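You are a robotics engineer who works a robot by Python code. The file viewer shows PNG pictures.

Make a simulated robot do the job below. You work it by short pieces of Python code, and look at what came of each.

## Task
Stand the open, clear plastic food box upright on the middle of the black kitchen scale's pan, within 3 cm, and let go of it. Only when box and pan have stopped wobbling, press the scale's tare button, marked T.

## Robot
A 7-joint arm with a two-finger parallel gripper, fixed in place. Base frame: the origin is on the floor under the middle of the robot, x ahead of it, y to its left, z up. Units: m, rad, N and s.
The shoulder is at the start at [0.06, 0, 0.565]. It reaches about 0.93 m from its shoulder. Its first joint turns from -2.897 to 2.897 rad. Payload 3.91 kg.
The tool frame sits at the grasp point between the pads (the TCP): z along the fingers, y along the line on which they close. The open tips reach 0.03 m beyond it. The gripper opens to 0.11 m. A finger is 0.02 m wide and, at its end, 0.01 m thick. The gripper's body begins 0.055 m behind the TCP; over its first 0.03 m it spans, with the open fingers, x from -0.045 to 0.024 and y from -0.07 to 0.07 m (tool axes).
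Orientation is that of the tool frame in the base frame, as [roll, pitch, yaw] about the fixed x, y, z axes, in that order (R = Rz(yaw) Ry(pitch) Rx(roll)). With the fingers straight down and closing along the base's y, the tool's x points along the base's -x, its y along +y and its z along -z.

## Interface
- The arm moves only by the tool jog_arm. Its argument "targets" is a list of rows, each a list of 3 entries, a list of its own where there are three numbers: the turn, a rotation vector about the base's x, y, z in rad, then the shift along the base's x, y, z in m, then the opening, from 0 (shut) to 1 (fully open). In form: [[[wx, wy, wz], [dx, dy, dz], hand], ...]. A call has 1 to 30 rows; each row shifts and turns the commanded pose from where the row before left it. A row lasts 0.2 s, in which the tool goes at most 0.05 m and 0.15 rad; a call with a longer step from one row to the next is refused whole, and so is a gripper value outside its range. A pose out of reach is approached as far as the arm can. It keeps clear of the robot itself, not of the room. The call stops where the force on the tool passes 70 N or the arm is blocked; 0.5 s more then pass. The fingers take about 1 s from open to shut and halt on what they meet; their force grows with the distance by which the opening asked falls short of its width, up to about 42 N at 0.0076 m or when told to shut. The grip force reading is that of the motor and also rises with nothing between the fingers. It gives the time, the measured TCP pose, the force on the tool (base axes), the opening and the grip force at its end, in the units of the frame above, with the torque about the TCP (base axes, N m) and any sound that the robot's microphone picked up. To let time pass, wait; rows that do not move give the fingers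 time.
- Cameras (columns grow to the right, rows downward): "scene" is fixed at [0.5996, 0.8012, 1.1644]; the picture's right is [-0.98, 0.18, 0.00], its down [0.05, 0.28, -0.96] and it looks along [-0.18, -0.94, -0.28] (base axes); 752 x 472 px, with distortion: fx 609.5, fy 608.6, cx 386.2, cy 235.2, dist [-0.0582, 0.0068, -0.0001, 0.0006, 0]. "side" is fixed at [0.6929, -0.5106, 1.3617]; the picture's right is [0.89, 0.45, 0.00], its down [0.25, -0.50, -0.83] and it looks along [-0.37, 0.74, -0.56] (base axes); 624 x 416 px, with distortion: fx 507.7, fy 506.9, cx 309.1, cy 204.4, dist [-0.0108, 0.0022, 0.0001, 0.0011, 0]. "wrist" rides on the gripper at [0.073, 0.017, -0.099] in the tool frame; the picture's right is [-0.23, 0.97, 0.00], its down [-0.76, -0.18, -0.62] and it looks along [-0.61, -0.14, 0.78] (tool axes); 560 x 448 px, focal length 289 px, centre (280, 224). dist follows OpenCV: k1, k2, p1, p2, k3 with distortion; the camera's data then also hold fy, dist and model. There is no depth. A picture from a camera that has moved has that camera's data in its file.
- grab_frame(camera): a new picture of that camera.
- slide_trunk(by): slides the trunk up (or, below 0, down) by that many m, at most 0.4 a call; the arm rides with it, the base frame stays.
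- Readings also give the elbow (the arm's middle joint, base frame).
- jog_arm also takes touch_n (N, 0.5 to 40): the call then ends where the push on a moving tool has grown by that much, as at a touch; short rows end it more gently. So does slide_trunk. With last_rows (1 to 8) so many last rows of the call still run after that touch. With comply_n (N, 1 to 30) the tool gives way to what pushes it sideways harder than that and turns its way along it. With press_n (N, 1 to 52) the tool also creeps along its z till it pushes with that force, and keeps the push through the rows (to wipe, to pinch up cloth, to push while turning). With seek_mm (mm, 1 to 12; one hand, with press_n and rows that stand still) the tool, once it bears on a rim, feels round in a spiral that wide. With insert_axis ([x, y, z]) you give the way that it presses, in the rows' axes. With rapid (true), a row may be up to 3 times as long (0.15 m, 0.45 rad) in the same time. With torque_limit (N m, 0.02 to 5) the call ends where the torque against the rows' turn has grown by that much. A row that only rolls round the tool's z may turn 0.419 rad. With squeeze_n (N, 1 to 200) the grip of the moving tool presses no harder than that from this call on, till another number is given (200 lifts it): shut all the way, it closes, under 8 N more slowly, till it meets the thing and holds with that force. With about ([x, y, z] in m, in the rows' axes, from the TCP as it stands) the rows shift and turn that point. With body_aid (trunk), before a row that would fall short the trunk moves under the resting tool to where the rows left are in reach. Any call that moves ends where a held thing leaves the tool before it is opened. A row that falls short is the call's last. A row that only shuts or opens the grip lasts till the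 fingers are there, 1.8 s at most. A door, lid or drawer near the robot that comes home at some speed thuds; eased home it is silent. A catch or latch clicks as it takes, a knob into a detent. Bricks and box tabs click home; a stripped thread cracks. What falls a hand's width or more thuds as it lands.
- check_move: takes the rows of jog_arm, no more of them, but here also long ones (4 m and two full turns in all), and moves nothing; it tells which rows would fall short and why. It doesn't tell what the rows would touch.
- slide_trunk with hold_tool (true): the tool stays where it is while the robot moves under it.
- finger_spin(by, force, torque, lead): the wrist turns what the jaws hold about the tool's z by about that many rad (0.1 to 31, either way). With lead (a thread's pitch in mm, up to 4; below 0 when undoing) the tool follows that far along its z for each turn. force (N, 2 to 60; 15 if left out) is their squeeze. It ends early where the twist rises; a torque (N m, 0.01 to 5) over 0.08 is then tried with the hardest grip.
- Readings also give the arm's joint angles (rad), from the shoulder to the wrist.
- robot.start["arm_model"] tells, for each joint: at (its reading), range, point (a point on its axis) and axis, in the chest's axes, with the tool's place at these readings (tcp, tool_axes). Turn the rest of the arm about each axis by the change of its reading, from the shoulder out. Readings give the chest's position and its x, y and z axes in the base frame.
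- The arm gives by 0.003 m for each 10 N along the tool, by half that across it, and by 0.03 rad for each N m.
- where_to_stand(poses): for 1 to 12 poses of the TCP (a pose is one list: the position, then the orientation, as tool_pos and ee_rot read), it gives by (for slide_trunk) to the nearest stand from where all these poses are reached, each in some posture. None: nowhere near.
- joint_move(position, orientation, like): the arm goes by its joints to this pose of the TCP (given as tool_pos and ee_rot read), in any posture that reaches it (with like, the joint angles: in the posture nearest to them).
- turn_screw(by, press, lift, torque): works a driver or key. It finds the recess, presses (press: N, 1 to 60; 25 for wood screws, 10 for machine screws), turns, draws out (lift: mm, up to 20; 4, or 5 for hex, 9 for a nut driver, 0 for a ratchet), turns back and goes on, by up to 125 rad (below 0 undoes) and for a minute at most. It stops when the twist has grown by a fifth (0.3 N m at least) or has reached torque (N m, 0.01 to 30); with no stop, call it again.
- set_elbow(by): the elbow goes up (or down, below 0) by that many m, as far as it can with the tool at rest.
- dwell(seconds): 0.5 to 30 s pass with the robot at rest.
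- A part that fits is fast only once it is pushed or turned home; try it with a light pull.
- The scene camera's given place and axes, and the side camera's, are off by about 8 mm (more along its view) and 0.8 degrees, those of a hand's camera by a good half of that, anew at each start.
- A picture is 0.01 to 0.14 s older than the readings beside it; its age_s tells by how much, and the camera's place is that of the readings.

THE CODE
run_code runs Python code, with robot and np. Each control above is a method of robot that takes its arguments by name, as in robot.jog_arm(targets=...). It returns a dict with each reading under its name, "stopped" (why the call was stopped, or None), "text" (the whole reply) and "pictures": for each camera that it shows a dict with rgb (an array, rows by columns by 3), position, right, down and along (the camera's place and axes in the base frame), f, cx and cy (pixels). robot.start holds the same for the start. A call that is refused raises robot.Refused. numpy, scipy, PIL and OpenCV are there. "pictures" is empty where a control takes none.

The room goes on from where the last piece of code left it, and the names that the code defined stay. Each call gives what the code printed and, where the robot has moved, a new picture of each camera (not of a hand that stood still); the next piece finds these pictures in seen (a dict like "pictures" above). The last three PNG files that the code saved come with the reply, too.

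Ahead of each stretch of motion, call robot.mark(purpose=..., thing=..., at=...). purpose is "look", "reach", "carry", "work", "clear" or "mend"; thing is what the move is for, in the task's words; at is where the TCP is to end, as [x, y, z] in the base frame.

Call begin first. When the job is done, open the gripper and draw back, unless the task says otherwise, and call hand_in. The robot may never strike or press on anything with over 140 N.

Request:
begin()

```text
The code runs in /workdir/runs/start0.
t: 0.0
tool_pos: [0.338, 0.0106, 0.8299]
ee_rot: [-3.14, -0.002, 3.14]
ft_force: [-0.2, -0.6, 0.0]
torque: [-0.02, -0.03, -0.02]
opening: 0.1098
grip_force: 0.0
joint angles: [0.281, -0.258, 0.225, 1.641, 0.058, 1.752, -0.052]
elbow: [0.0068, 0.027, 0.9342]
trunk travel left (down, up): [-0.12, 0.07]
chest position: [-0.0006, 0.0016, 0.5644]
chest axes: [[1.0, 0.0, -0.0003], [0.0, 1.0, -0.0012], [0.0003, 0.0012, 1.0]]
at 0 s; pictures: scene, wrist, side
```

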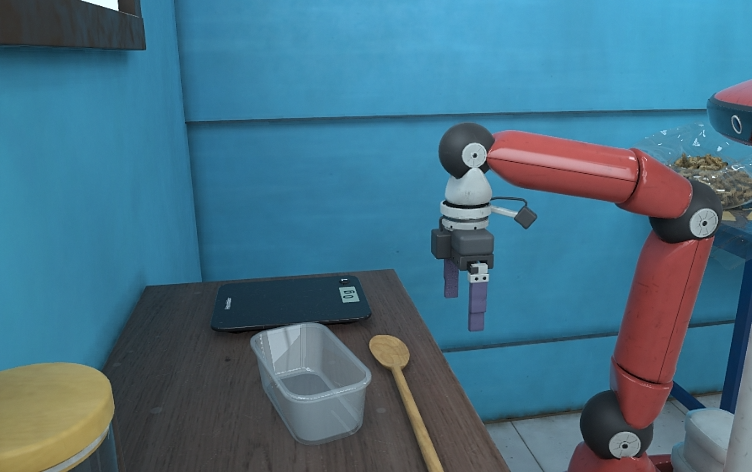

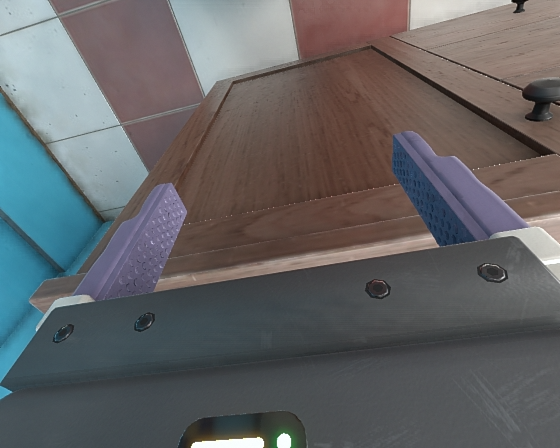

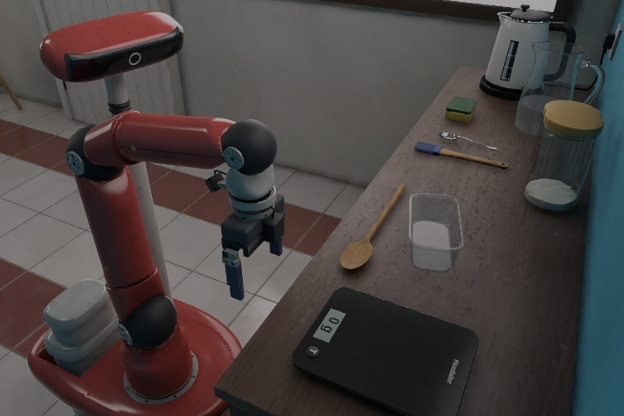

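```python
from PIL import Image
import cv2
S=robot.start
print({k:v for k,v in S.items() if k not in('pictures',)})
for k,p in S['pictures'].items():
    print(k,{a:b for a,b in p.items() if a!='rgb'})
def crop(p,box,s,name):
    im=Image.fromarray(p['rgb'] if isinstance(p,dict) else p).crop(box)
    im=im.resize((im.width*s,im.height*s),Image.BICUBIC); im.save(name)
P0=S['pictures']
crop(P0['scene'],(200,260,420,460),5,'a.png')
crop(P0['side'],(380,175,490,285),9,'b.png')
crop(P0['side'],(280,275,490,416),6,'c.png')
```

```text
{'stopped': None, 'text': 't: 0.0\ntool_pos: [0.338, 0.0106, 0.8299]\nee_rot: [-3.14, -0.002, 3.14]\nft_force: [-0.2, -0.6, 0.0]\ntorque: [-0.02, -0.03, -0.02]\nopening: 0.1098\ngrip_force: 0.0\njoint angles: [0.281, -0.258, 0.225, 1.641, 0.058, 1.752, -0.052]\nelbow: [0.0068, 0.027, 0.9342]\ntrunk travel left (down, up): [-0.12, 0.07]\nchest position: [-0.0006, 0.0016, 0.5644]\nchest axes: [[1.0, 0.0, -0.0003], [0.0, 1.0, -0.0012], [0.0003, 0.0012, 1.0]]', 't': 0.0, 'tool_pos': [0.338, 0.0106, 0.8299], 'ee_rot': [-3.14, -0.002, 3.14], 'ft_force': [-0.2, -0.6, 0.0], 'torque': [-0.02, -0.03, -0.02], 'opening': 0.1098, 'grip_force': 0.0, 'joint angles': [0.281, -0.258, 0.225, 1.641, 0.058, 1.752, -0.052], 'elbow': [0.0068, 0.027, 0.9342], 'trunk travel left (down, up)': [-0.12, 0.07], 'chest position': [-0.0006, 0.0016, 0.5644], 'chest axes': [[1.0, 0.0, -0.0003], [0.0, 1.0, -0.0012], [0.0003, 0.0012, 1.0]], 'arm_model': {'at': [0.28135, -0.25779, 0.2255, 1.64009, 0.05812, 1.75301, -0.05253], 'range': [[-2.86234, 2.86234], [-1.46608, 2.05949], [-2.56563, 2.56563], [0.03491, 2.56563], [-2.86234, 2.86234], [-2.00713, 2.00713], [-3.00197, 3.00197]], 'point': [[0.0599, -0.0005, -0.1673], [0.0598, -0.0007, 0.0002], [0.0323, 0.0071, 0.1088], [0.0048, 0.0236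, 0.3717], [0.1066, 0.0204, 0.4291], [0.3374, 0.0082, 0.4717], [0.3374, 0.0083, 0.4017]], 'axis': [[0.0003, 0.0012, -1.0], [0.2776, 0.9607, 0.0013], [-0.2453, 0.0696, 0.967], [0.0628, 0.9965, -0.0558], [0.9821, -0.0518, 0.1812], [0.0524, 0.9986, 0.0014], [0.0001, 0.0014, -1.0]], 'slides': [False, False, False, False, False, False, False], 'tcp': [0.3374, 0.0085, 0.2667], 'tool_axes': [[-1.0, -0.0001, -0.0001], [-0.0001, 1.0, 0.0014], [0.0001, 0.0014, -1.0]]}}
scene {'position': array([0.5996, 0.8012, 1.1644]), 'right': array([-0.9829,  0.1844,  0.    ]), 'down': array([ 0.0524,  0.2792, -0.9588]), 'along': array([-0.1768, -0.9424, -0.2841]), 'f': 609.5, 'cx': 386.2, 'cy': 235.2, 'fy': 608.6, 'dist': array([-0.0582,  0.0068, -0.0001,  0.0006,  0.    ]), 'model': 'radial', 'age_s': 0.048}
wrist {'position': array([0.2635, 0.0289, 0.9294]), 'right': array([ 2.264e-01,  9.741e-01, -9.000e-04]), 'down': array([ 0.7622, -0.1766,  0.6229]), 'along': array([ 0.6066, -0.1418, -0.7823]), 'f': 288.7, 'cx': 280.0, 'cy': 224.0, 'age_s': 0.039}
side {'position': array([ 0.6929, -0.5106,  1.3617]), 'right': array([0.8926, 0.4509, 0.    ]), 'down': array([ 0.2541, -0.5031, -0.826 ]), 'along': array([-0.3724,  0.7373, -0.5636]), 'f': 507.7, 'cx': 309.1, 'cy': 204.4, 'fy': 506.9, 'dist': array([-0.0108,  0.0022,  0.0001,  0.0011,  0.    ]), 'model': 'radial', 'age_s': 0.073}
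at 0 s; pictures: a.png, b.png, c.png
```

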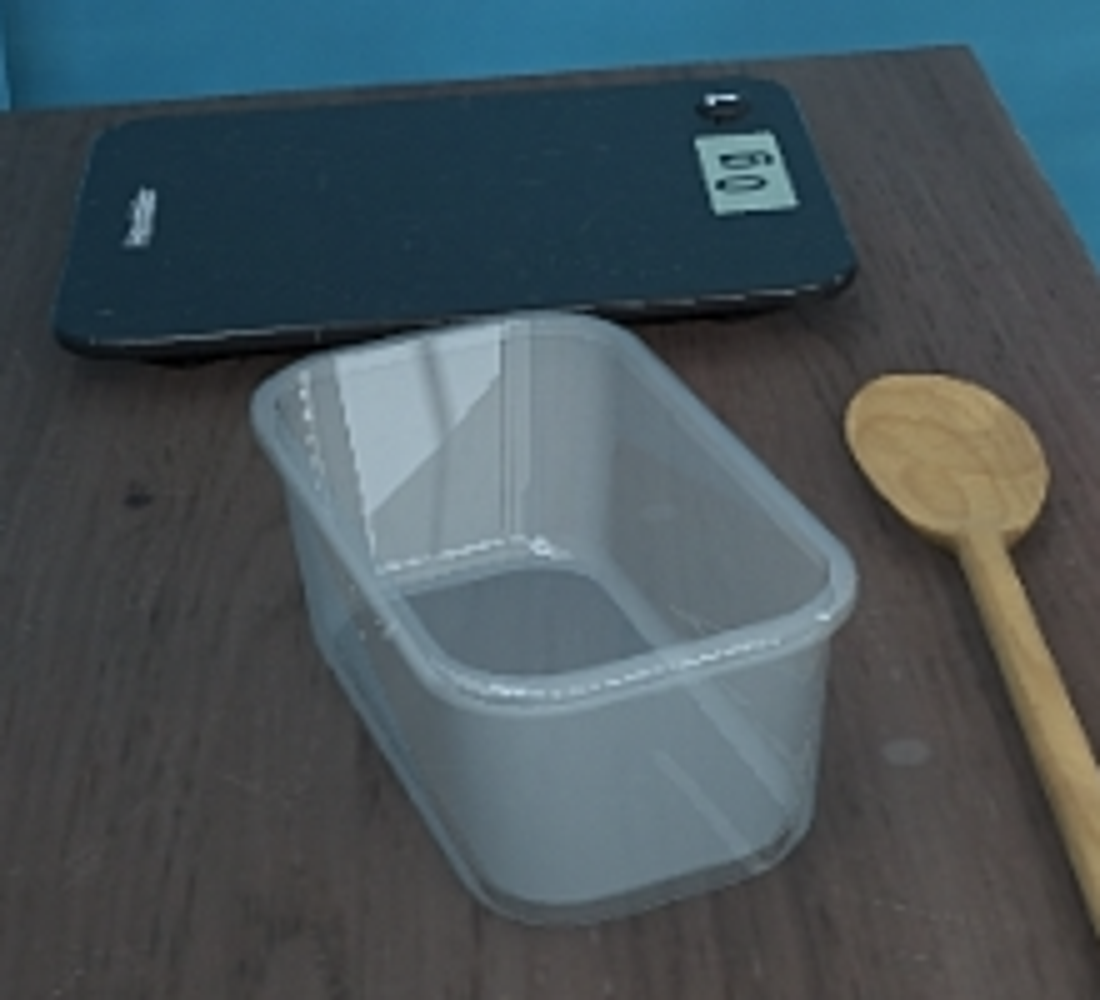

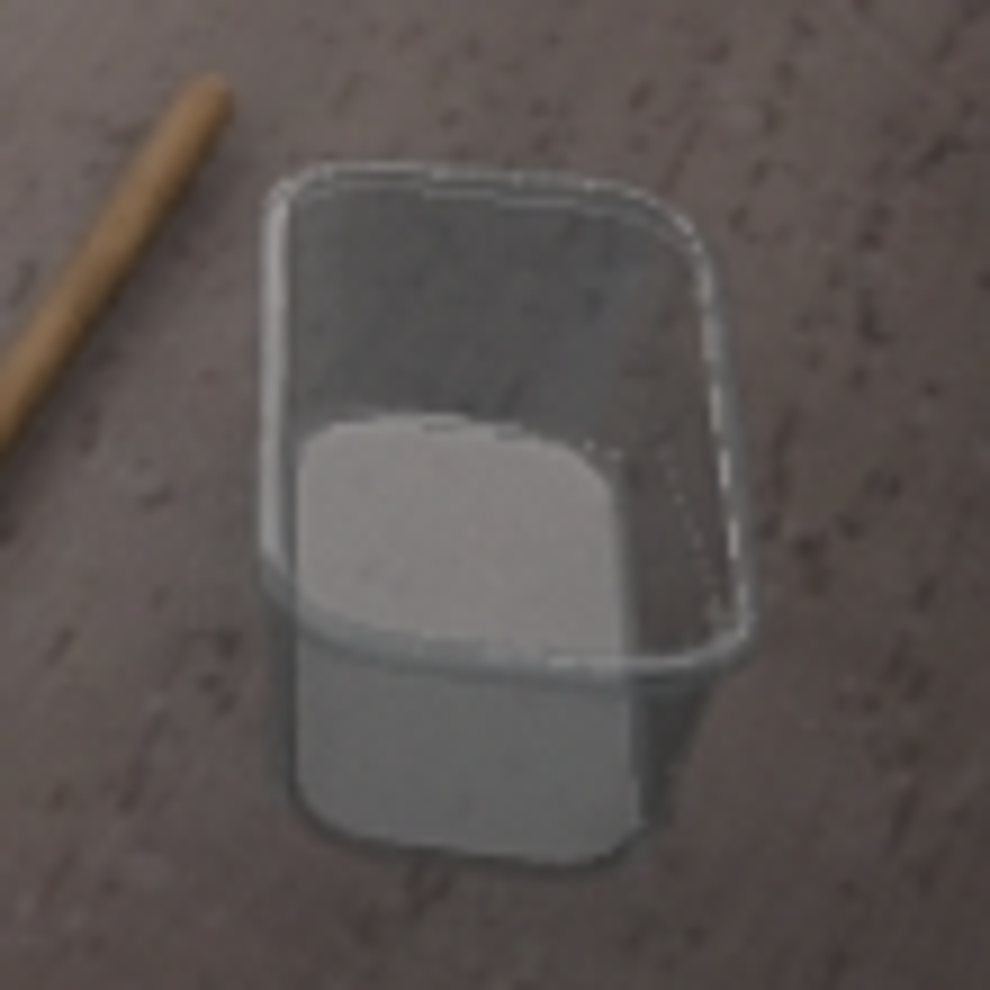

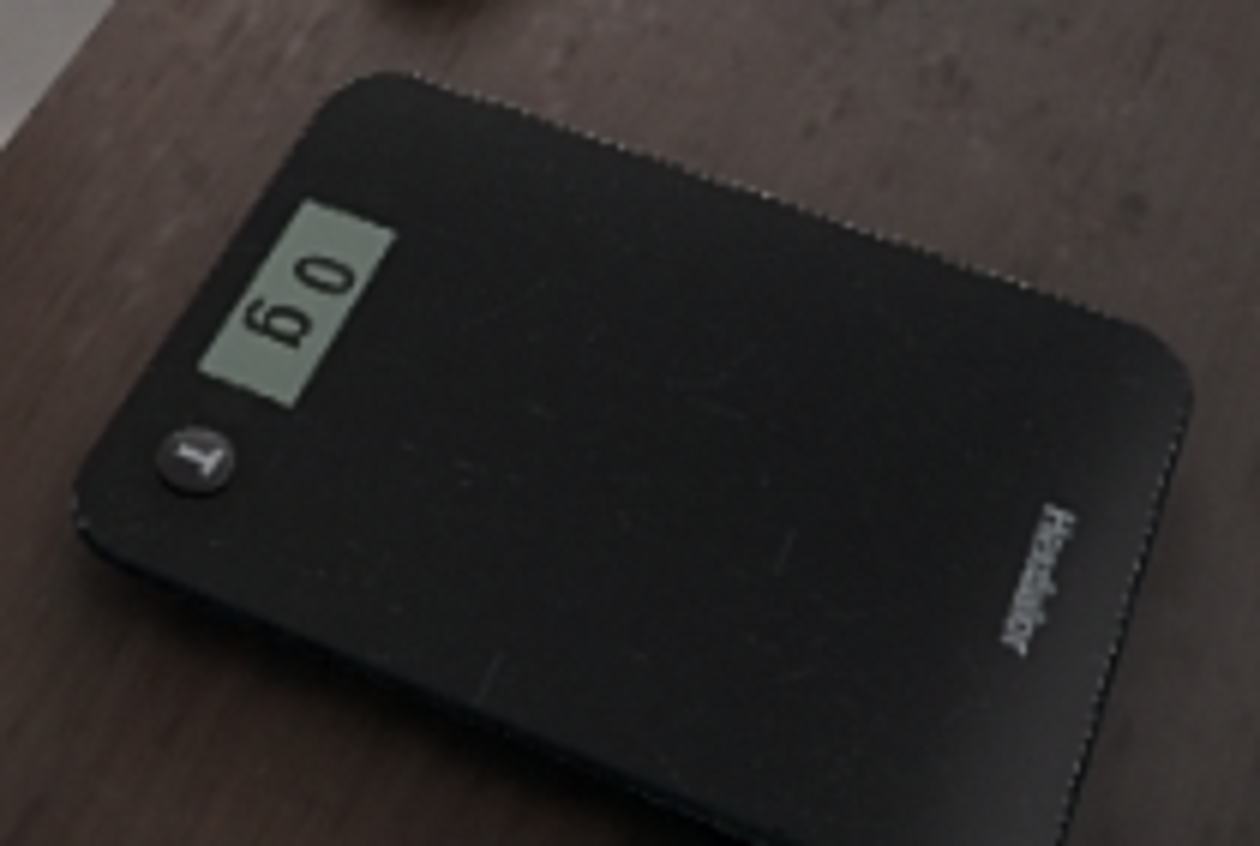

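```python
from scipy.spatial.transform import Rotation as Rot
from scipy.optimize import least_squares
def KD(p):
    return np.array([[p['f'],0,p['cx']],[0,p.get('fy',p['f']),p['cy']],[0,0,1.]]), np.array(p.get('dist',np.zeros(5)),float)
def Rc(p): return np.array([p['right'],p['down'],p['along']])
def ray(p,uv):
    K,D=KD(p); n=cv2.undistortPoints(np.array([[uv]],float),K,D)[0,0]
    d=Rc(p).T@np.array([n[0],n[1],1]); return np.array(p['position']),d/np.linalg.norm(d)
def proj(p,X):
    K,D=KD(p); X=np.atleast_2d(X); c=(X-p['position'])@Rc(p).T
    return cv2.projectPoints(c,np.zeros(3),np.zeros(3),K,D)[0][:,0]
def tri(obs):
    A=np.zeros((3,3));b=np.zeros(3);rs=[ray(p,uv) for p,uv in obs]
    for o,d in rs: M=np.eye(3)-np.outer(d,d);A+=M;b+=M@o
    X=np.linalg.solve(A,b); return X,[np.linalg.norm(np.cross(X-o,d)) for o,d in rs]
def onz(p,uv,z):
    o,d=ray(p,uv); return o+d*(z-o[2])/d[2]
def un(uv,org,s): return ((uv[0]+.5)/s-.5+org[0],(uv[1]+.5)/s-.5+org[1])
A=lambda *uv:un(uv,(200,260),5); B=lambda *uv:un(uv,(380,175),9); C=lambda *uv:un(uv,(280,275),6)
np.set_printoptions(precision=4,suppress=True)
pairs={'T':(A(722,100),C(197,459)),'d1':(A(798,206),C(309,198)),'d2':(A(716,214),C(398,233)),'d3':(A(694,136),C(293,409)),'d4':(A(771,131),C(197,369)),'logo':(A(141,217),C(1038,580))}
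for k,(a,b) in pairs.items(): print(k,tri([(P0['scene'],a),(P0['side'],b)]))
print('corner',tri([(P0['scene'],A(968,44)),(P0['side'],(214,388))]))
def avg(cam,n=8):
    fr=[robot.grab_frame(camera=cam)['pictures'][cam] for i in range(n)]
    p=dict(fr[0]); p['rgb']=np.mean([f['rgb'] for f in fr],0).round().astype(np.uint8); return p
Q0={c:avg(c,4) for c in('scene','side','wrist')}
crop(Q0['scene'],(415,190,545,345),7,'a.png')
crop(Q0['side'],(195,170,305,310),7,'b.png')
crop(Q0['side'],(195,170,495,416),4,'c.png')
```

```text
T (array([ 0.4963, -0.1096,  0.8198]), [np.float64(0.0011681259739720607), np.float64(0.0011681259739722445)])
d1 (array([ 0.4842, -0.0241,  0.8173]), [np.float64(0.0010683998555156974), np.float64(0.0010683998555158479)])
d2 (array([ 0.5082, -0.0243,  0.8166]), [np.float64(0.0013298950493479337), np.float64(0.0013298950493478485)])
d3 (array([ 0.5083, -0.0853,  0.8175]), [np.float64(0.0009109365209638571), np.float64(0.0009109365209640088)])
d4 (array([ 0.484 , -0.0849,  0.8177]), [np.float64(0.00108582160758818), np.float64(0.0010858216075882415)])
logo (array([ 0.6726, -0.0536,  0.8156]), [np.float64(0.003439393782605634), np.float64(0.003439393782605312)])
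corner (array([ 0.3994, -0.2037,  0.7984]), [np.float64(0.0011484037441718887), np.float64(0.0011484037441719783)])
at 0 s; pictures: a.png, b.png, c.png
```

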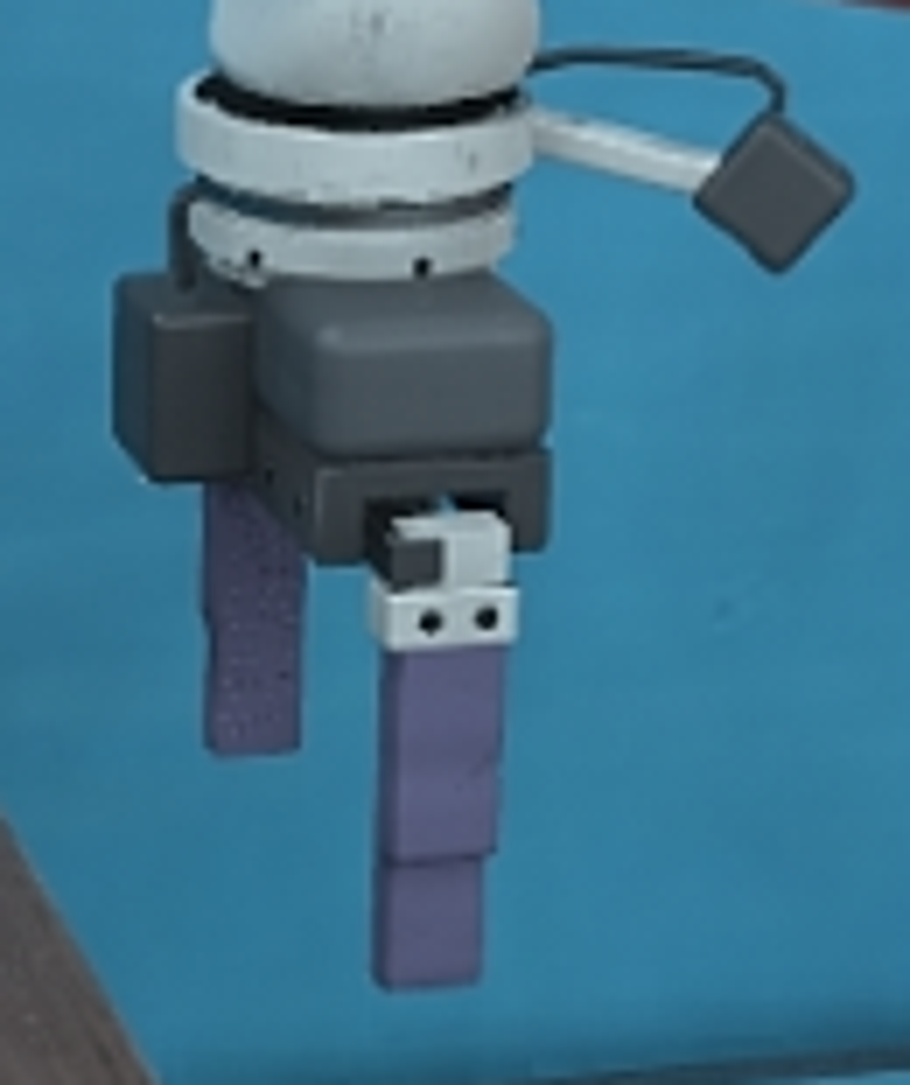

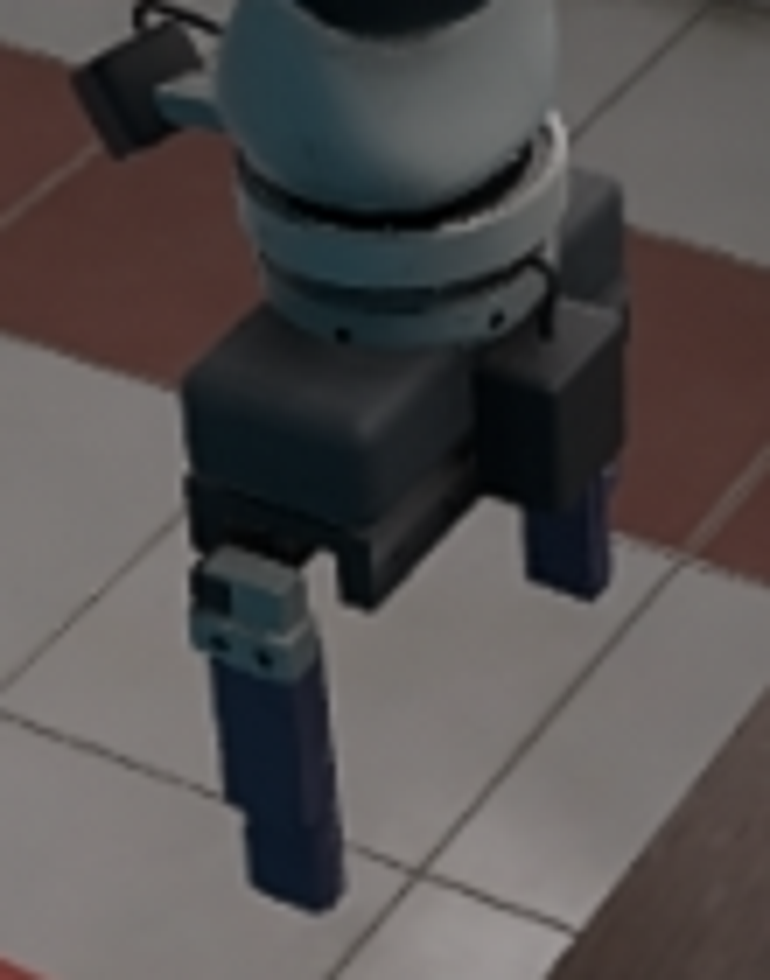

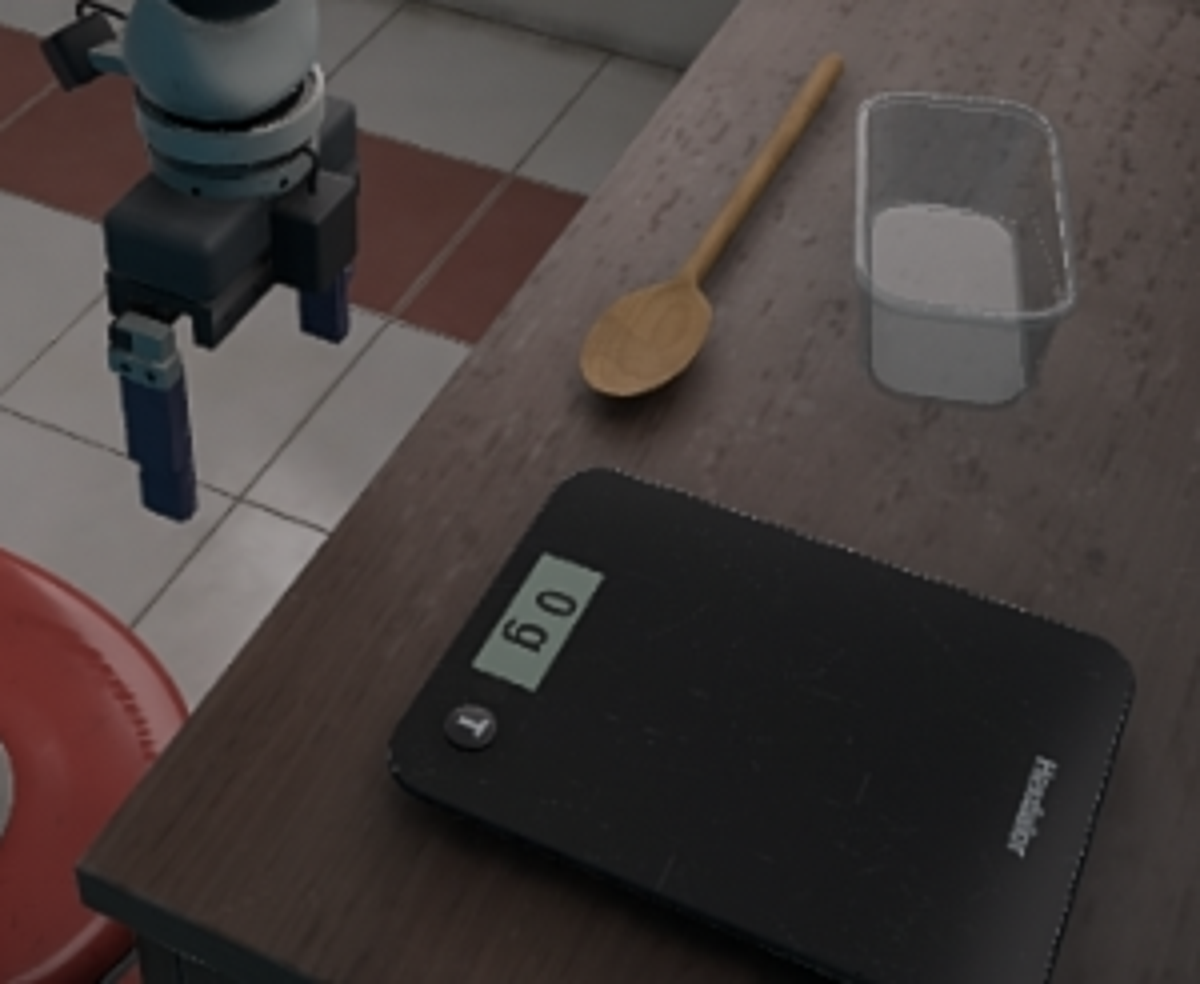

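```python
A2=lambda *uv:un(uv,(415,190),7); B2=lambda *uv:un(uv,(195,170),7); C2=lambda *uv:un(uv,(195,170),4)
def toolT(r): return np.array(r['tool_pos']),Rot.from_euler('xyz',r['ee_rot']).as_matrix()
t0,R0=toolT(S)
F=lambda x,y: t0+R0@np.array([-x,y,0.03])
known=[('scene',F(.01,.065),A2(385,991)),('scene',F(-.01,.065),A2(482,985)),('scene',F(.01,-.055),A2(214,756)),('scene',F(-.01,-.055),A2(300,751)),
('side',F(-.01,-.065),B2(249,888)),('side',F(.01,-.065),B2(322,915)),('side',F(.01,-.055),B2(345,893)),('side',F(-.01,.055),B2(526,580)),('side',F(.01,.055),B2(592,603)),('side',F(.01,.065),B2(609,585))]
for c,X,uv in known: print(c,proj(P0[c],X)[0]-uv)
pairs['corner']=(A(968,44),C2(76,868))
def adj(p,v):
    q=dict(p); R=Rot.from_rotvec(v[:3]).as_matrix()
    U,_,Vt=np.linalg.svd(Rc(p)); M=U@Vt
    for i,k in enumerate(('right','down','along')): q[k]=R@M[i]
    q['position']=p['position']+v[3:6]; return q
# counter front edge points
edge={'scene':[A(968,44),A(1098,280),A2(0,800),A2(160,1083)],'side':[C2(76,868),C2(326,532),C2(470,345),C2(587,197),C2(738,2)]}
def res(v):
    cams={'scene':adj(P0['scene'],v[:6]),'side':adj(P0['side'],v[6:12])}
    r=[v[0:3]/.009,v[3:6]/.006,v[6:9]/.009,v[9:12]/.006]
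    for c,X,uv in known: r.append((proj(cams[c],X)[0]-uv)/.7)
    for i,(k,(a,b)) in enumerate(pairs.items()):
        X=v[12+3*i:15+3*i]; r+=[(proj(cams['scene'],X)[0]-a)/.5,(proj(cams['side'],X)[0]-b)/.5]
    zs=v[12:].reshape(-1,3)[1:6,2]; r.append((zs-zs.mean())/.0005)
    return np.concatenate(r)
v0=np.r_[np.zeros(12),np.concatenate([tri([(P0['scene'],a),(P0['side'],b)])[0] for a,b in pairs.values()])]
s=least_squares(res,v0,x_scale=.01); print(s.cost,s.x[:12]); print(dict(zip(pairs,s.x[12:].reshape(-1,3))))
cams={'scene':adj(Q0['scene'],s.x[:6]),'side':adj(Q0['side'],s.x[6:12])}
zc=s.x[-1]
for c in edge: print([onz(cams[c],uv,zc) for uv in edge[c]])
```

```text
scene [-0.4462  1.7072]
scene [-0.3686  1.3409]
scene [0.0164 2.0339]
scene [0.1221 1.8068]
side [ 1.7161 -1.0629]
side [ 2.1232 -0.7198]
side [ 2.3611 -1.6807]
side [ 1.2759 -0.9441]
side [ 1.9259 -0.8347]
side [ 2.3483 -1.5827]
4.7755720887157285 [ 0.0039 -0.0052 -0.0005 -0.0028 -0.0062 -0.0006 -0.0003 -0.0034 -0.0008
  0.002  -0.0006  0.0062]
{'T': array([ 0.4969, -0.1049,  0.8184]), 'd1': array([ 0.4851, -0.0191,  0.8164]), 'd2': array([ 0.5091, -0.0194,  0.8161]), 'd3': array([ 0.509 , -0.0806,  0.8163]), 'd4': array([ 0.4846, -0.0801,  0.8163]), 'logo': array([ 0.6735, -0.0498,  0.816 ]), 'corner': array([ 0.3993, -0.1992,  0.7965])}
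[array([ 0.3986, -0.1999,  0.7965]), array([0.401 , 0.0051, 0.7965]), array([ 0.3978, -0.0382,  0.7965]), array([0.399 , 0.0981, 0.7965])]
[array([ 0.3996, -0.1992,  0.7965]), array([ 0.3969, -0.0303,  0.7965]), array([0.3968, 0.0954, 0.7965]), array([0.398 , 0.2185, 0.7965]), array([0.3984, 0.4245, 0.7965])]
at 0 s; pictures: none, as the robot has not moved
```

```python
def sdf(P,cx,cy,yaw,a,b,r):
    c,s_=np.cos(yaw),np.sin(yaw); d=P[:,:2]-[cx,cy]
    q=np.abs(np.c_[d@[c,s_],d@[-s_,c]])-[a-r,b-r]
    return np.linalg.norm(np.maximum(q,0),axis=1)+np.minimum(q.max(1),0)-r
def rr(cx,cy,yaw,a,b,r,z):
    P=[]
    for k,(sx,sy) in enumerate([(1,1),(-1,1),(-1,-1),(1,-1)]):
        for t in np.linspace(0,np.pi/2,10)+k*np.pi/2: P.append([sx*(a-r)+r*np.cos(t),sy*(b-r)+r*np.sin(t),0])
    return Rot.from_rotvec([0,0,yaw]).apply(P)+[cx,cy,z]
rim={'scene':[A(*u) for u in [(250,410),(268,375),(320,350),(420,327),(520,311),(580,312),(625,328),(700,402),(780,485),(845,552),(857,585),(835,618),(760,648),(660,678),(560,703),(490,704),(430,682),(370,608),(300,500),(262,445)]],
'side':[B(*u) for u in [(262,230),(278,185),(330,163),(450,166),(580,177),(660,195),(705,240),(725,370),(745,520),(756,620),(735,660),(660,677),(540,672),(400,652),(310,618),(262,565),(258,450),(260,330)]]}
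def fit(obs,x0,cams,zfix=None):
    def f(v):
        z=v[6] if zfix is None else zfix
        P=np.array([onz(cams[c],uv,z) for c in obs for uv in obs[c]]); return sdf(P,*v[:6])
    s=least_squares(f,x0,x_scale=.01); 
    if zfix is not None: s.x[6]=zfix
    return s.x,np.std(s.fun)
bx,e=fit(rim,[.57,.19,.3,.045,.07,.02,.86],cams); print('rim',bx,e)
bot={'scene':[A(*u) for u in [(318,650),(380,750),(440,850),(480,902),(550,926),(620,918),(700,897),(770,872),(808,832)]],
'side':[B(*u) for u in [(290,790),(330,840),(420,862),(560,878),(620,862),(650,825),(622,490),(570,442),(470,415),(380,410),(310,430),(290,600)]]}
bb,e=fit(bot,[.57,.19,.3,.04,.06,.02,.8],cams); print('bot',bb,e)
pan={'scene':[A(*u) for u in [(58,325),(75,230),(95,145),(140,119),(400,97),(740,76),(790,90),(825,180),(855,265),(830,288),(640,307),(300,332),(110,347)]],
'side':[C2(*u) for u in [(390,750),(440,665),(500,570),(560,485),(605,467),(740,510),(900,565),(1090,630),(1134,685),(1105,790),(1055,960),(800,958),(600,868),(420,790)]]}
pn,e=fit(pan,[.59,-.05,0,.11,.08,.02,.816],cams); print('pan',pn,e)
def overlay(p,polys,box,s,name,gain=1):
    im=Image.fromarray(p['rgb']).crop(box); im=np.array(im.resize((im.width*s,im.height*s),Image.BICUBIC))
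    im=np.clip(im*float(gain),0,255).astype(np.uint8)
    for P in polys:
        uv=(proj(p,P)-box[:2]+.5)*s-.5; cv2.polylines(im,[uv.round().astype(np.int32)],True,(255,60,60),1,cv2.LINE_AA)
    Image.fromarray(im).save(name)
overlay(cams['scene'],[rr(*bx),rr(*bb),rr(*pn)],(200,260,420,460),5,'a.png')
overlay(cams['side'],[rr(*bx),rr(*bb),rr(*pn)],(280,175,495,416),5,'b.png',1.6)
```

```text
rim [0.5732 0.2135 0.2899 0.0451 0.0824 0.0266 0.8575] 0.0015380013665182751
bot [0.5731 0.2157 0.2962 0.0354 0.0718 0.025  0.7999] 0.0009993735386863325
pan [ 0.583  -0.0494 -0.0058  0.1094  0.0859  0.0208  0.8147] 0.0007576357788823338
at 0 s; pictures: a.png, b.png
```

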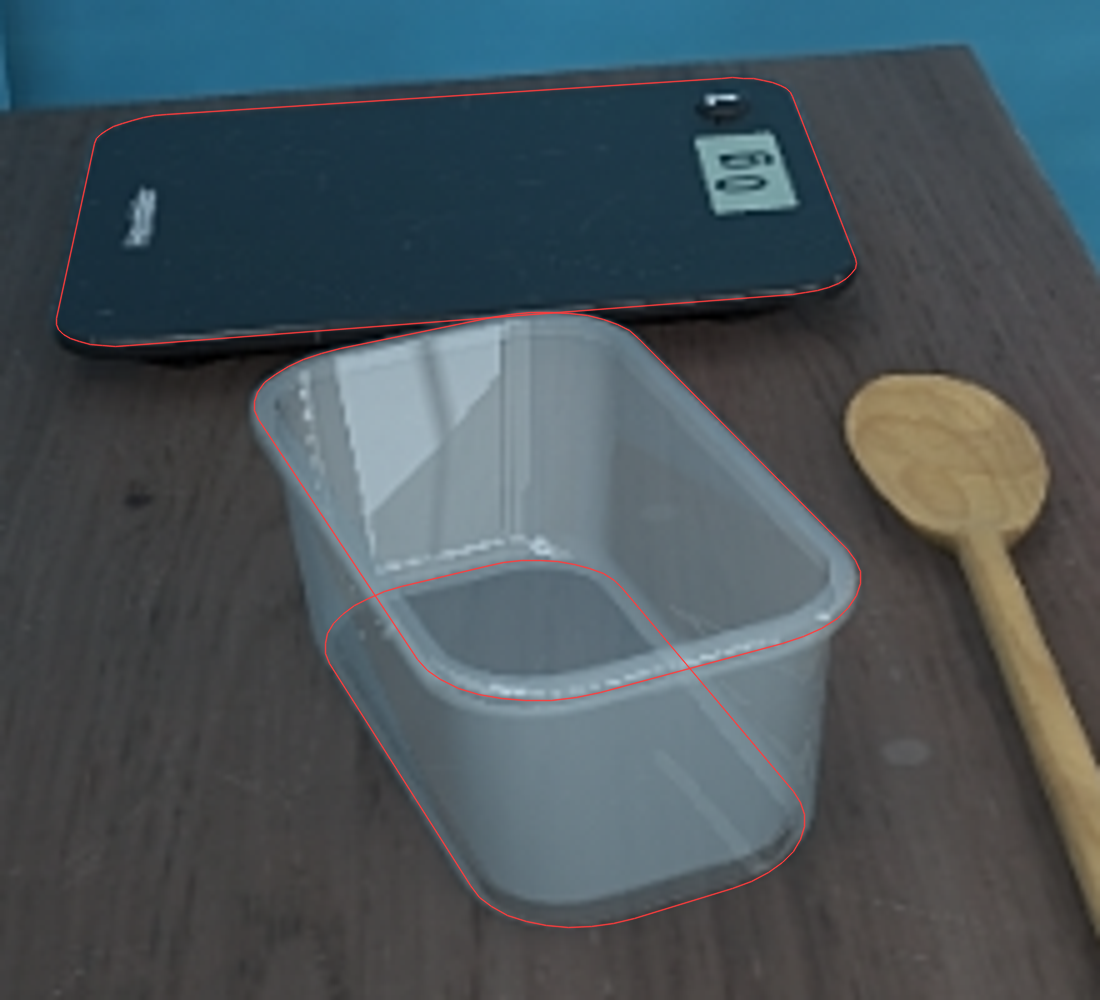

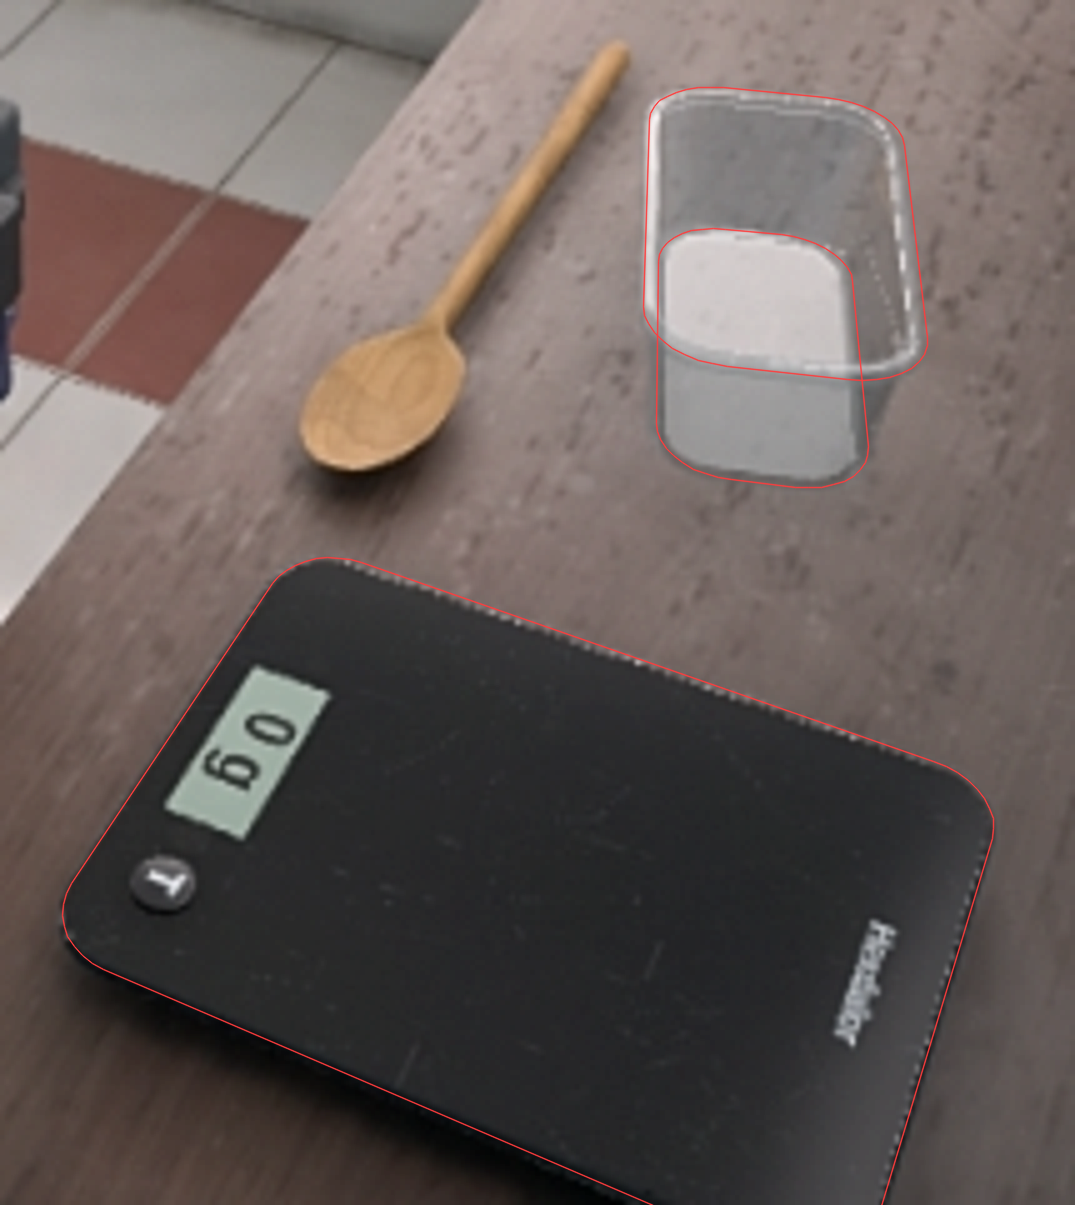

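```python
Rdown=np.diag([-1.,1,-1])
def ori(yaw,lean):
    # yaw: heading of the closing axis (tool y); lean about the closing axis, camera side up
    return Rot.from_rotvec([0,0,yaw-np.pi/2]).as_matrix()@Rdown@Rot.from_rotvec([0,lean,0]).as_matrix()
def pose(p,R): return list(map(float,p))+list(map(float,Rot.from_matrix(R).as_euler('xyz')))
TH=np.radians(42); YB=0.293
Rg=ori(YB,TH); print(Rg)
G=np.array([.573,.2155,.854]); PRE=G-.07*Rg[:,2]
Rp=ori(0,TH); PL=np.array([.590,-.048,.874])
Tb=np.array([.497,-.105,.818])
L=[(PRE,Rg),(G,Rg),(G+[0,0,.05],Rg),(PL+[0,0,.03],Rp),(PL,Rp),(PL-.07*Rp[:,2],Rp),(Tb+[0,0,.03],ori(0,0))]
for p,R in L: print(p,np.linalg.norm(p-.205*R[:,2]-[.06,0,.635]))
print(robot.where_to_stand(poses=[pose(*x) for x in L])['text'])
print(robot.where_to_stand(poses=[pose(G+[0,0,.055],ori(YB,0))])['text'])
```

```text
[[-0.2146  0.9574 -0.1933]
 [ 0.7115  0.2888  0.6406]
 [ 0.6691  0.     -0.7431]]
[0.5865 0.1707 0.906 ] 0.7080305361621324
[0.573  0.2155 0.854 ] 0.6710958520571816
[0.573  0.2155 0.904 ] 0.7000029368300116
[ 0.59  -0.048  0.904] 0.7019401207617672
[ 0.59  -0.048  0.874] 0.6843531630537497
[ 0.59   -0.0948  0.926 ] 0.728904270337935
[ 0.497 -0.105  0.848] 0.6137735738853539
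by: None
by: None
at 0 s; pictures: scene, wrist, side
```

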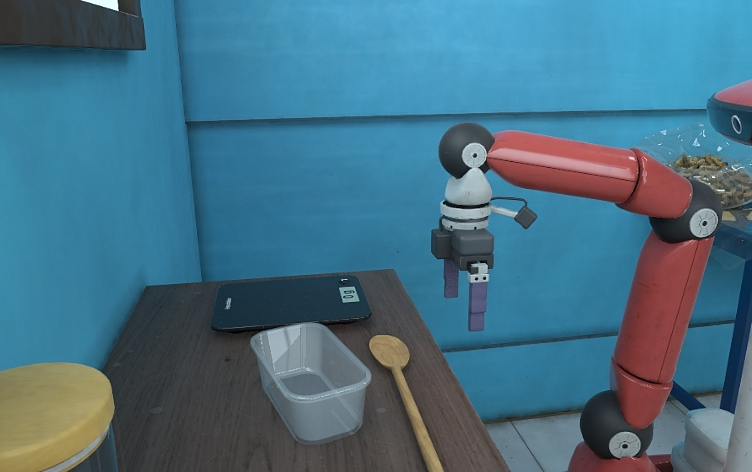

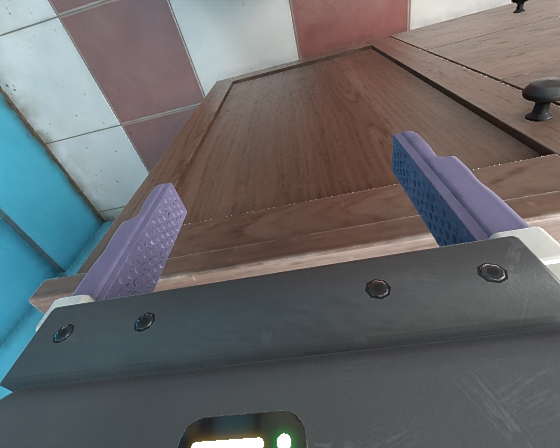

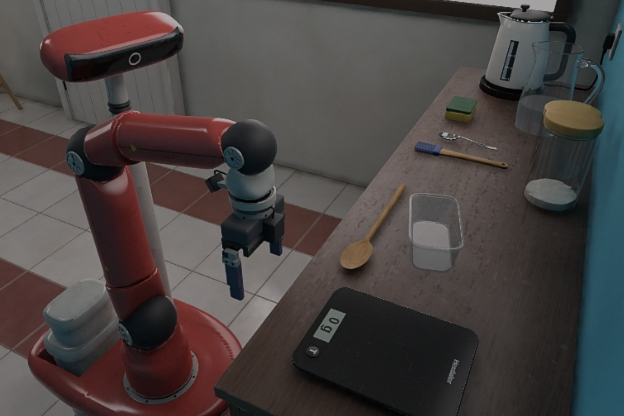

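```python
AM=S['arm_model']; q_at=np.array(AM['at']); rng=np.array(AM['range'])
AX=np.array(AM['axis']); AX/=np.linalg.norm(AX,axis=1)[:,None]; PT=np.array(AM['point'])
CH=np.array(S['chest position']); CR=np.array(S['chest axes']).T
def fk(q,dz=.07,pts=False):
    R=np.eye(3);t=np.zeros(3);J=[]
    for i in range(7):
        J.append(R@PT[i]+t)
        Ri=Rot.from_rotvec(AX[i]*(q[i]-q_at[i])).as_matrix()
        t=t+R@(PT[i]-Ri@PT[i]); R=R@Ri
    p=CR@(R@AM['tcp']+t)+CH+[0,0,dz]; Rt=CR@R@np.array(AM['tool_axes']).T
    return (p,Rt,np.array(J)@CR.T+CH+[0,0,dz]) if pts else (p,Rt)
print(fk(np.array(S['joint angles']),0))
L1,L2=.3763,.3476
def quick(p,R,dz=.07):
    sh=np.array([.0592,.001,.5646+dz]); w=p-.205*R[:,2]-sh; d=np.linalg.norm(w)
    c=(d*d-L1**2-L2**2)/(2*L1*L2)
    if c>1: return round(d,3),None,None
    e=np.arccos(c); b=np.arcsin(L1*np.sin(e)/d)
    return round(d,3),round(e,2),round(np.arccos(w@R[:,2]/d)-b,2)
for p,R in L: print(p,quick(p,R),robot.where_to_stand(poses=[pose(p,R)])['text'])
print(quick(G,ori(YB,0)),robot.where_to_stand(poses=[pose(G,ori(YB,0))])['text'])
```

```text
(array([0.3369, 0.0103, 0.8308]), array([[-1.    ,  0.0006,  0.0001],
       [ 0.0006,  1.    ,  0.0002],
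       [-0.0001,  0.0002, -1.    ]]))
[0.5865 0.1707 0.906 ] (np.float64(0.709), np.float64(0.41), np.float64(1.96)) by: None
[0.573  0.2155 0.854 ] (np.float64(0.672), np.float64(0.76), np.float64(1.69)) by: None
[0.573  0.2155 0.904 ] (np.float64(0.701), np.float64(0.51), np.float64(1.86)) by: None
[ 0.59  -0.048  0.904] (np.float64(0.703), np.float64(0.48), np.float64(1.99)) by: None
[ 0.59  -0.048  0.874] (np.float64(0.685), np.float64(0.66), np.float64(1.88)) by: None
[ 0.59   -0.0948  0.926 ] (np.float64(0.73), None, None) by: None
[ 0.497 -0.105  0.848] (np.float64(0.615), np.float64(1.11), np.float64(1.74)) by: 0.0
(np.float64(0.7), np.float64(0.51), np.float64(1.95)) by: None
at 0 s; pictures: scene, wrist, side
```

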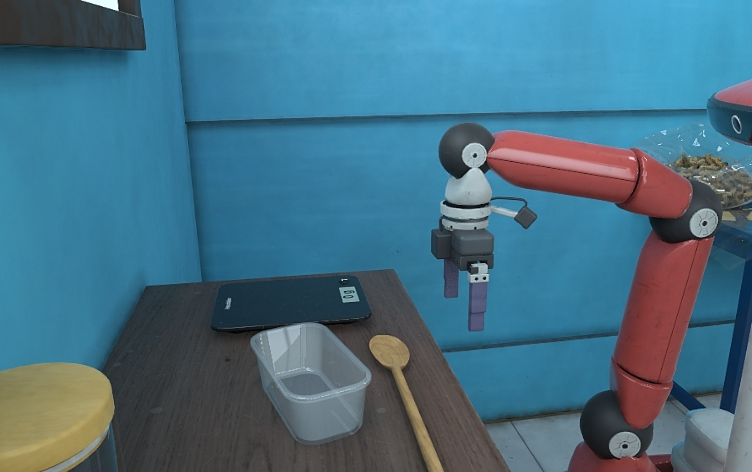

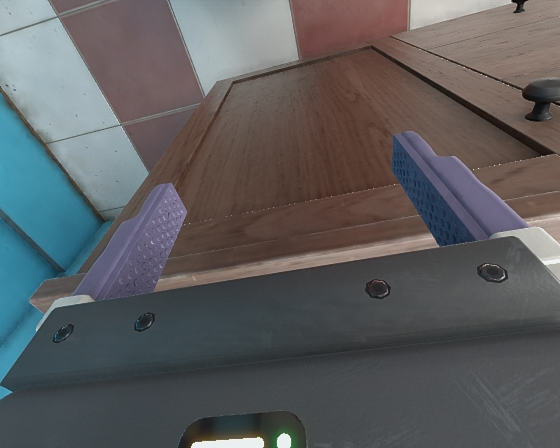

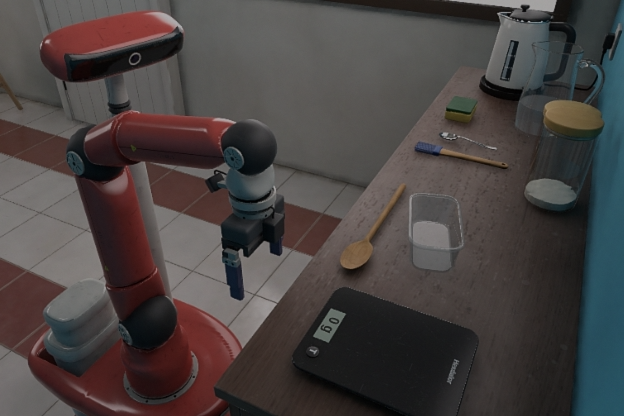

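```python
import io,contextlib
for x in (.50,.52,.54,.55,.56,.57,.58,.6,.62):
    p=np.array([x,0,.87]);R=Rdown
    print(x,[None if v is None else float(v) for v in quick(p,R,0)+quick(p,R,.07)],robot.where_to_stand(poses=[pose(p,R)])['text'])
def rows_between(L,hand):
    out=[]
    for i,((p,R),(p2,R2)) in enumerate(zip(L[:-1],L[1:])):
        h=hand[i] if hasattr(hand,'__len__') else hand
        out.append([Rot.from_matrix(R2@R.T).as_rotvec().tolist(),(p2-p).tolist(),float(h)])
    return out
print(robot.check_move(targets=rows_between([(t0,R0),(G,Rg)],1))['text'])
print(robot.check_move(targets=rows_between([(t0,R0),(G+[0,0,.04],Rg)],1))['text'])
```

```text
0.5 [0.674, 0.74, 2.04, 0.623, 1.07, 1.8] by: 0.0
0.52 [0.688, 0.64, 2.08, 0.637, 0.99, 1.82] by: 0.0
0.54 [0.701, 0.5, 2.12, 0.652, 0.9, 1.84] by: None
0.55 [0.708, 0.42, 2.16, 0.659, 0.85, 1.86] by: None
0.56 [0.715, 0.31, 2.2, 0.667, 0.8, 1.88] by: None
0.57 [0.722, 0.14, 2.28, 0.674, 0.74, 1.89] by: None
0.58 [0.729, None, None, 0.682, 0.68, 1.92] by: None
0.6 [0.744, None, None, 0.697, 0.54, 1.97] by: None
0.62 [0.758, None, None, 0.713, 0.35, 2.06] by: None
every row is in reach
would fall short: row 1 (row 1: joint 6 at its end (1 is at the shoulder); short by 0.044 m and 0.192 rad; the last pose is in reach with the trunk moved by 0.05 m; with body_aid the robot looks for a place from which the rows are in reach)
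at 0 s; pictures: scene, wrist, side
```

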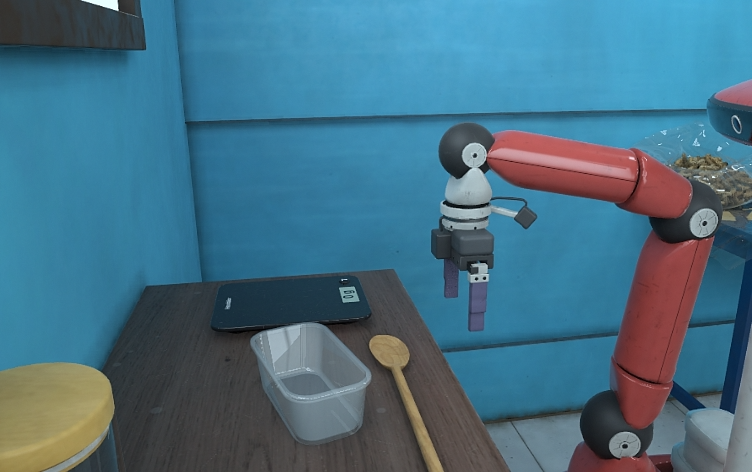

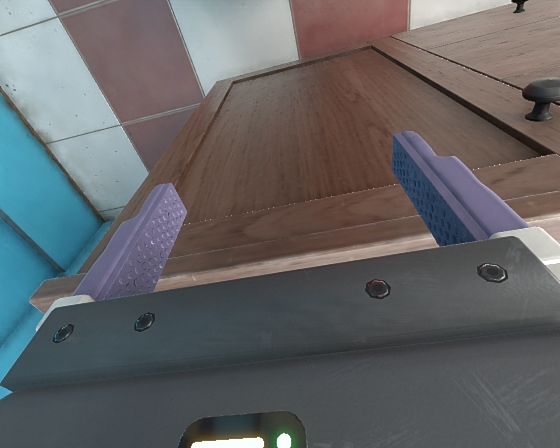

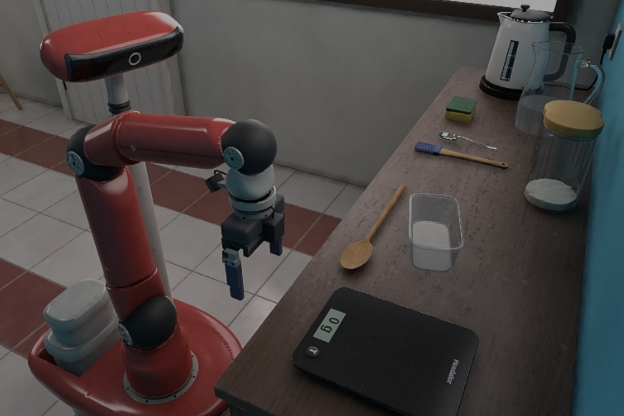

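```python
robot.mark(purpose='reach',thing='clear plastic food box',at=G.tolist())
r=robot.slide_trunk(by=0.07); print(r['text'])
def ori(yaw,lean,side=0):
    # side>0 leans the wrist toward the robot (about the tool's x)
    return Rot.from_rotvec([0,0,yaw-np.pi/2]).as_matrix()@Rdown@Rot.from_rotvec([0,lean,0]).as_matrix()@Rot.from_rotvec([-side,0,0]).as_matrix()
print(ori(0,0,.2)[:,2])
t1,R1=toolT(r)
for th in (42,46):
  TH=np.radians(th)
  for yp in (0,-.1,-.2):
    Rg=ori(YB,TH);Rp=ori(yp,TH)
    L=[(t1,R1),(G+[0,0,.05]-.02*np.array([-.289,.957,0]),Rg),(G,Rg),(G+[0,0,.045],Rg),(PL+[0,0,.02],Rp),(PL,Rp),(PL+[0,0,.05],ori(yp,TH,.15)),(Tb+[0,0,.08],ori(0,.2,.2)),(Tb+[0,0,.03],ori(0,0,.1))]
    print(th,yp,[quick(*x)[2] and float(quick(*x)[2]) for x in L],robot.check_move(targets=rows_between(L,1))['text'])
```

```text
t: 1.4
tool_pos: [0.3384, 0.0107, 0.901]
ee_rot: [-3.14, -0.002, 3.14]
ft_force: [0.7, 0.8, -0.4]
torque: [0.01, -0.05, -0.02]
opening: 0.1098
grip_force: 0.0
joint angles: [0.281, -0.258, 0.227, 1.642, 0.058, 1.751, -0.052]
elbow: [0.0072, 0.0283, 1.0063]
trunk travel left (down, up): [-0.19, 0.0]
chest position: [-0.0001, 0.0017, 0.6353]
chest axes: [[1.0, 0.0, -0.0003], [0.0, 1.0, -0.0013], [0.0003, 0.0013, 1.0]]
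[ 0.1987  0.     -0.9801]
42 0 [1.86, 1.89, 1.69, 1.84, 1.95, 1.88, 1.82, 1.7, 1.62] every row is in reach
42 -0.1 [1.86, 1.89, 1.69, 1.84, 1.85, 1.78, 1.72, 1.7, 1.62] every row is in reach
42 -0.2 [1.86, 1.89, 1.69, 1.84, 1.75, 1.69, 1.63, 1.7, 1.62] every row is in reach
46 0 [1.86, 1.85, 1.65, 1.79, 1.92, 1.86, 1.79, 1.7, 1.62] every row is in reach
46 -0.1 [1.86, 1.85, 1.65, 1.79, 1.81, 1.75, 1.69, 1.7, 1.62] every row is in reach
46 -0.2 [1.86, 1.85, 1.65, 1.79, 1.71, 1.65, 1.59, 1.7, 1.62] every row is in reach
at 1 s; pictures: scene, wrist, side
```

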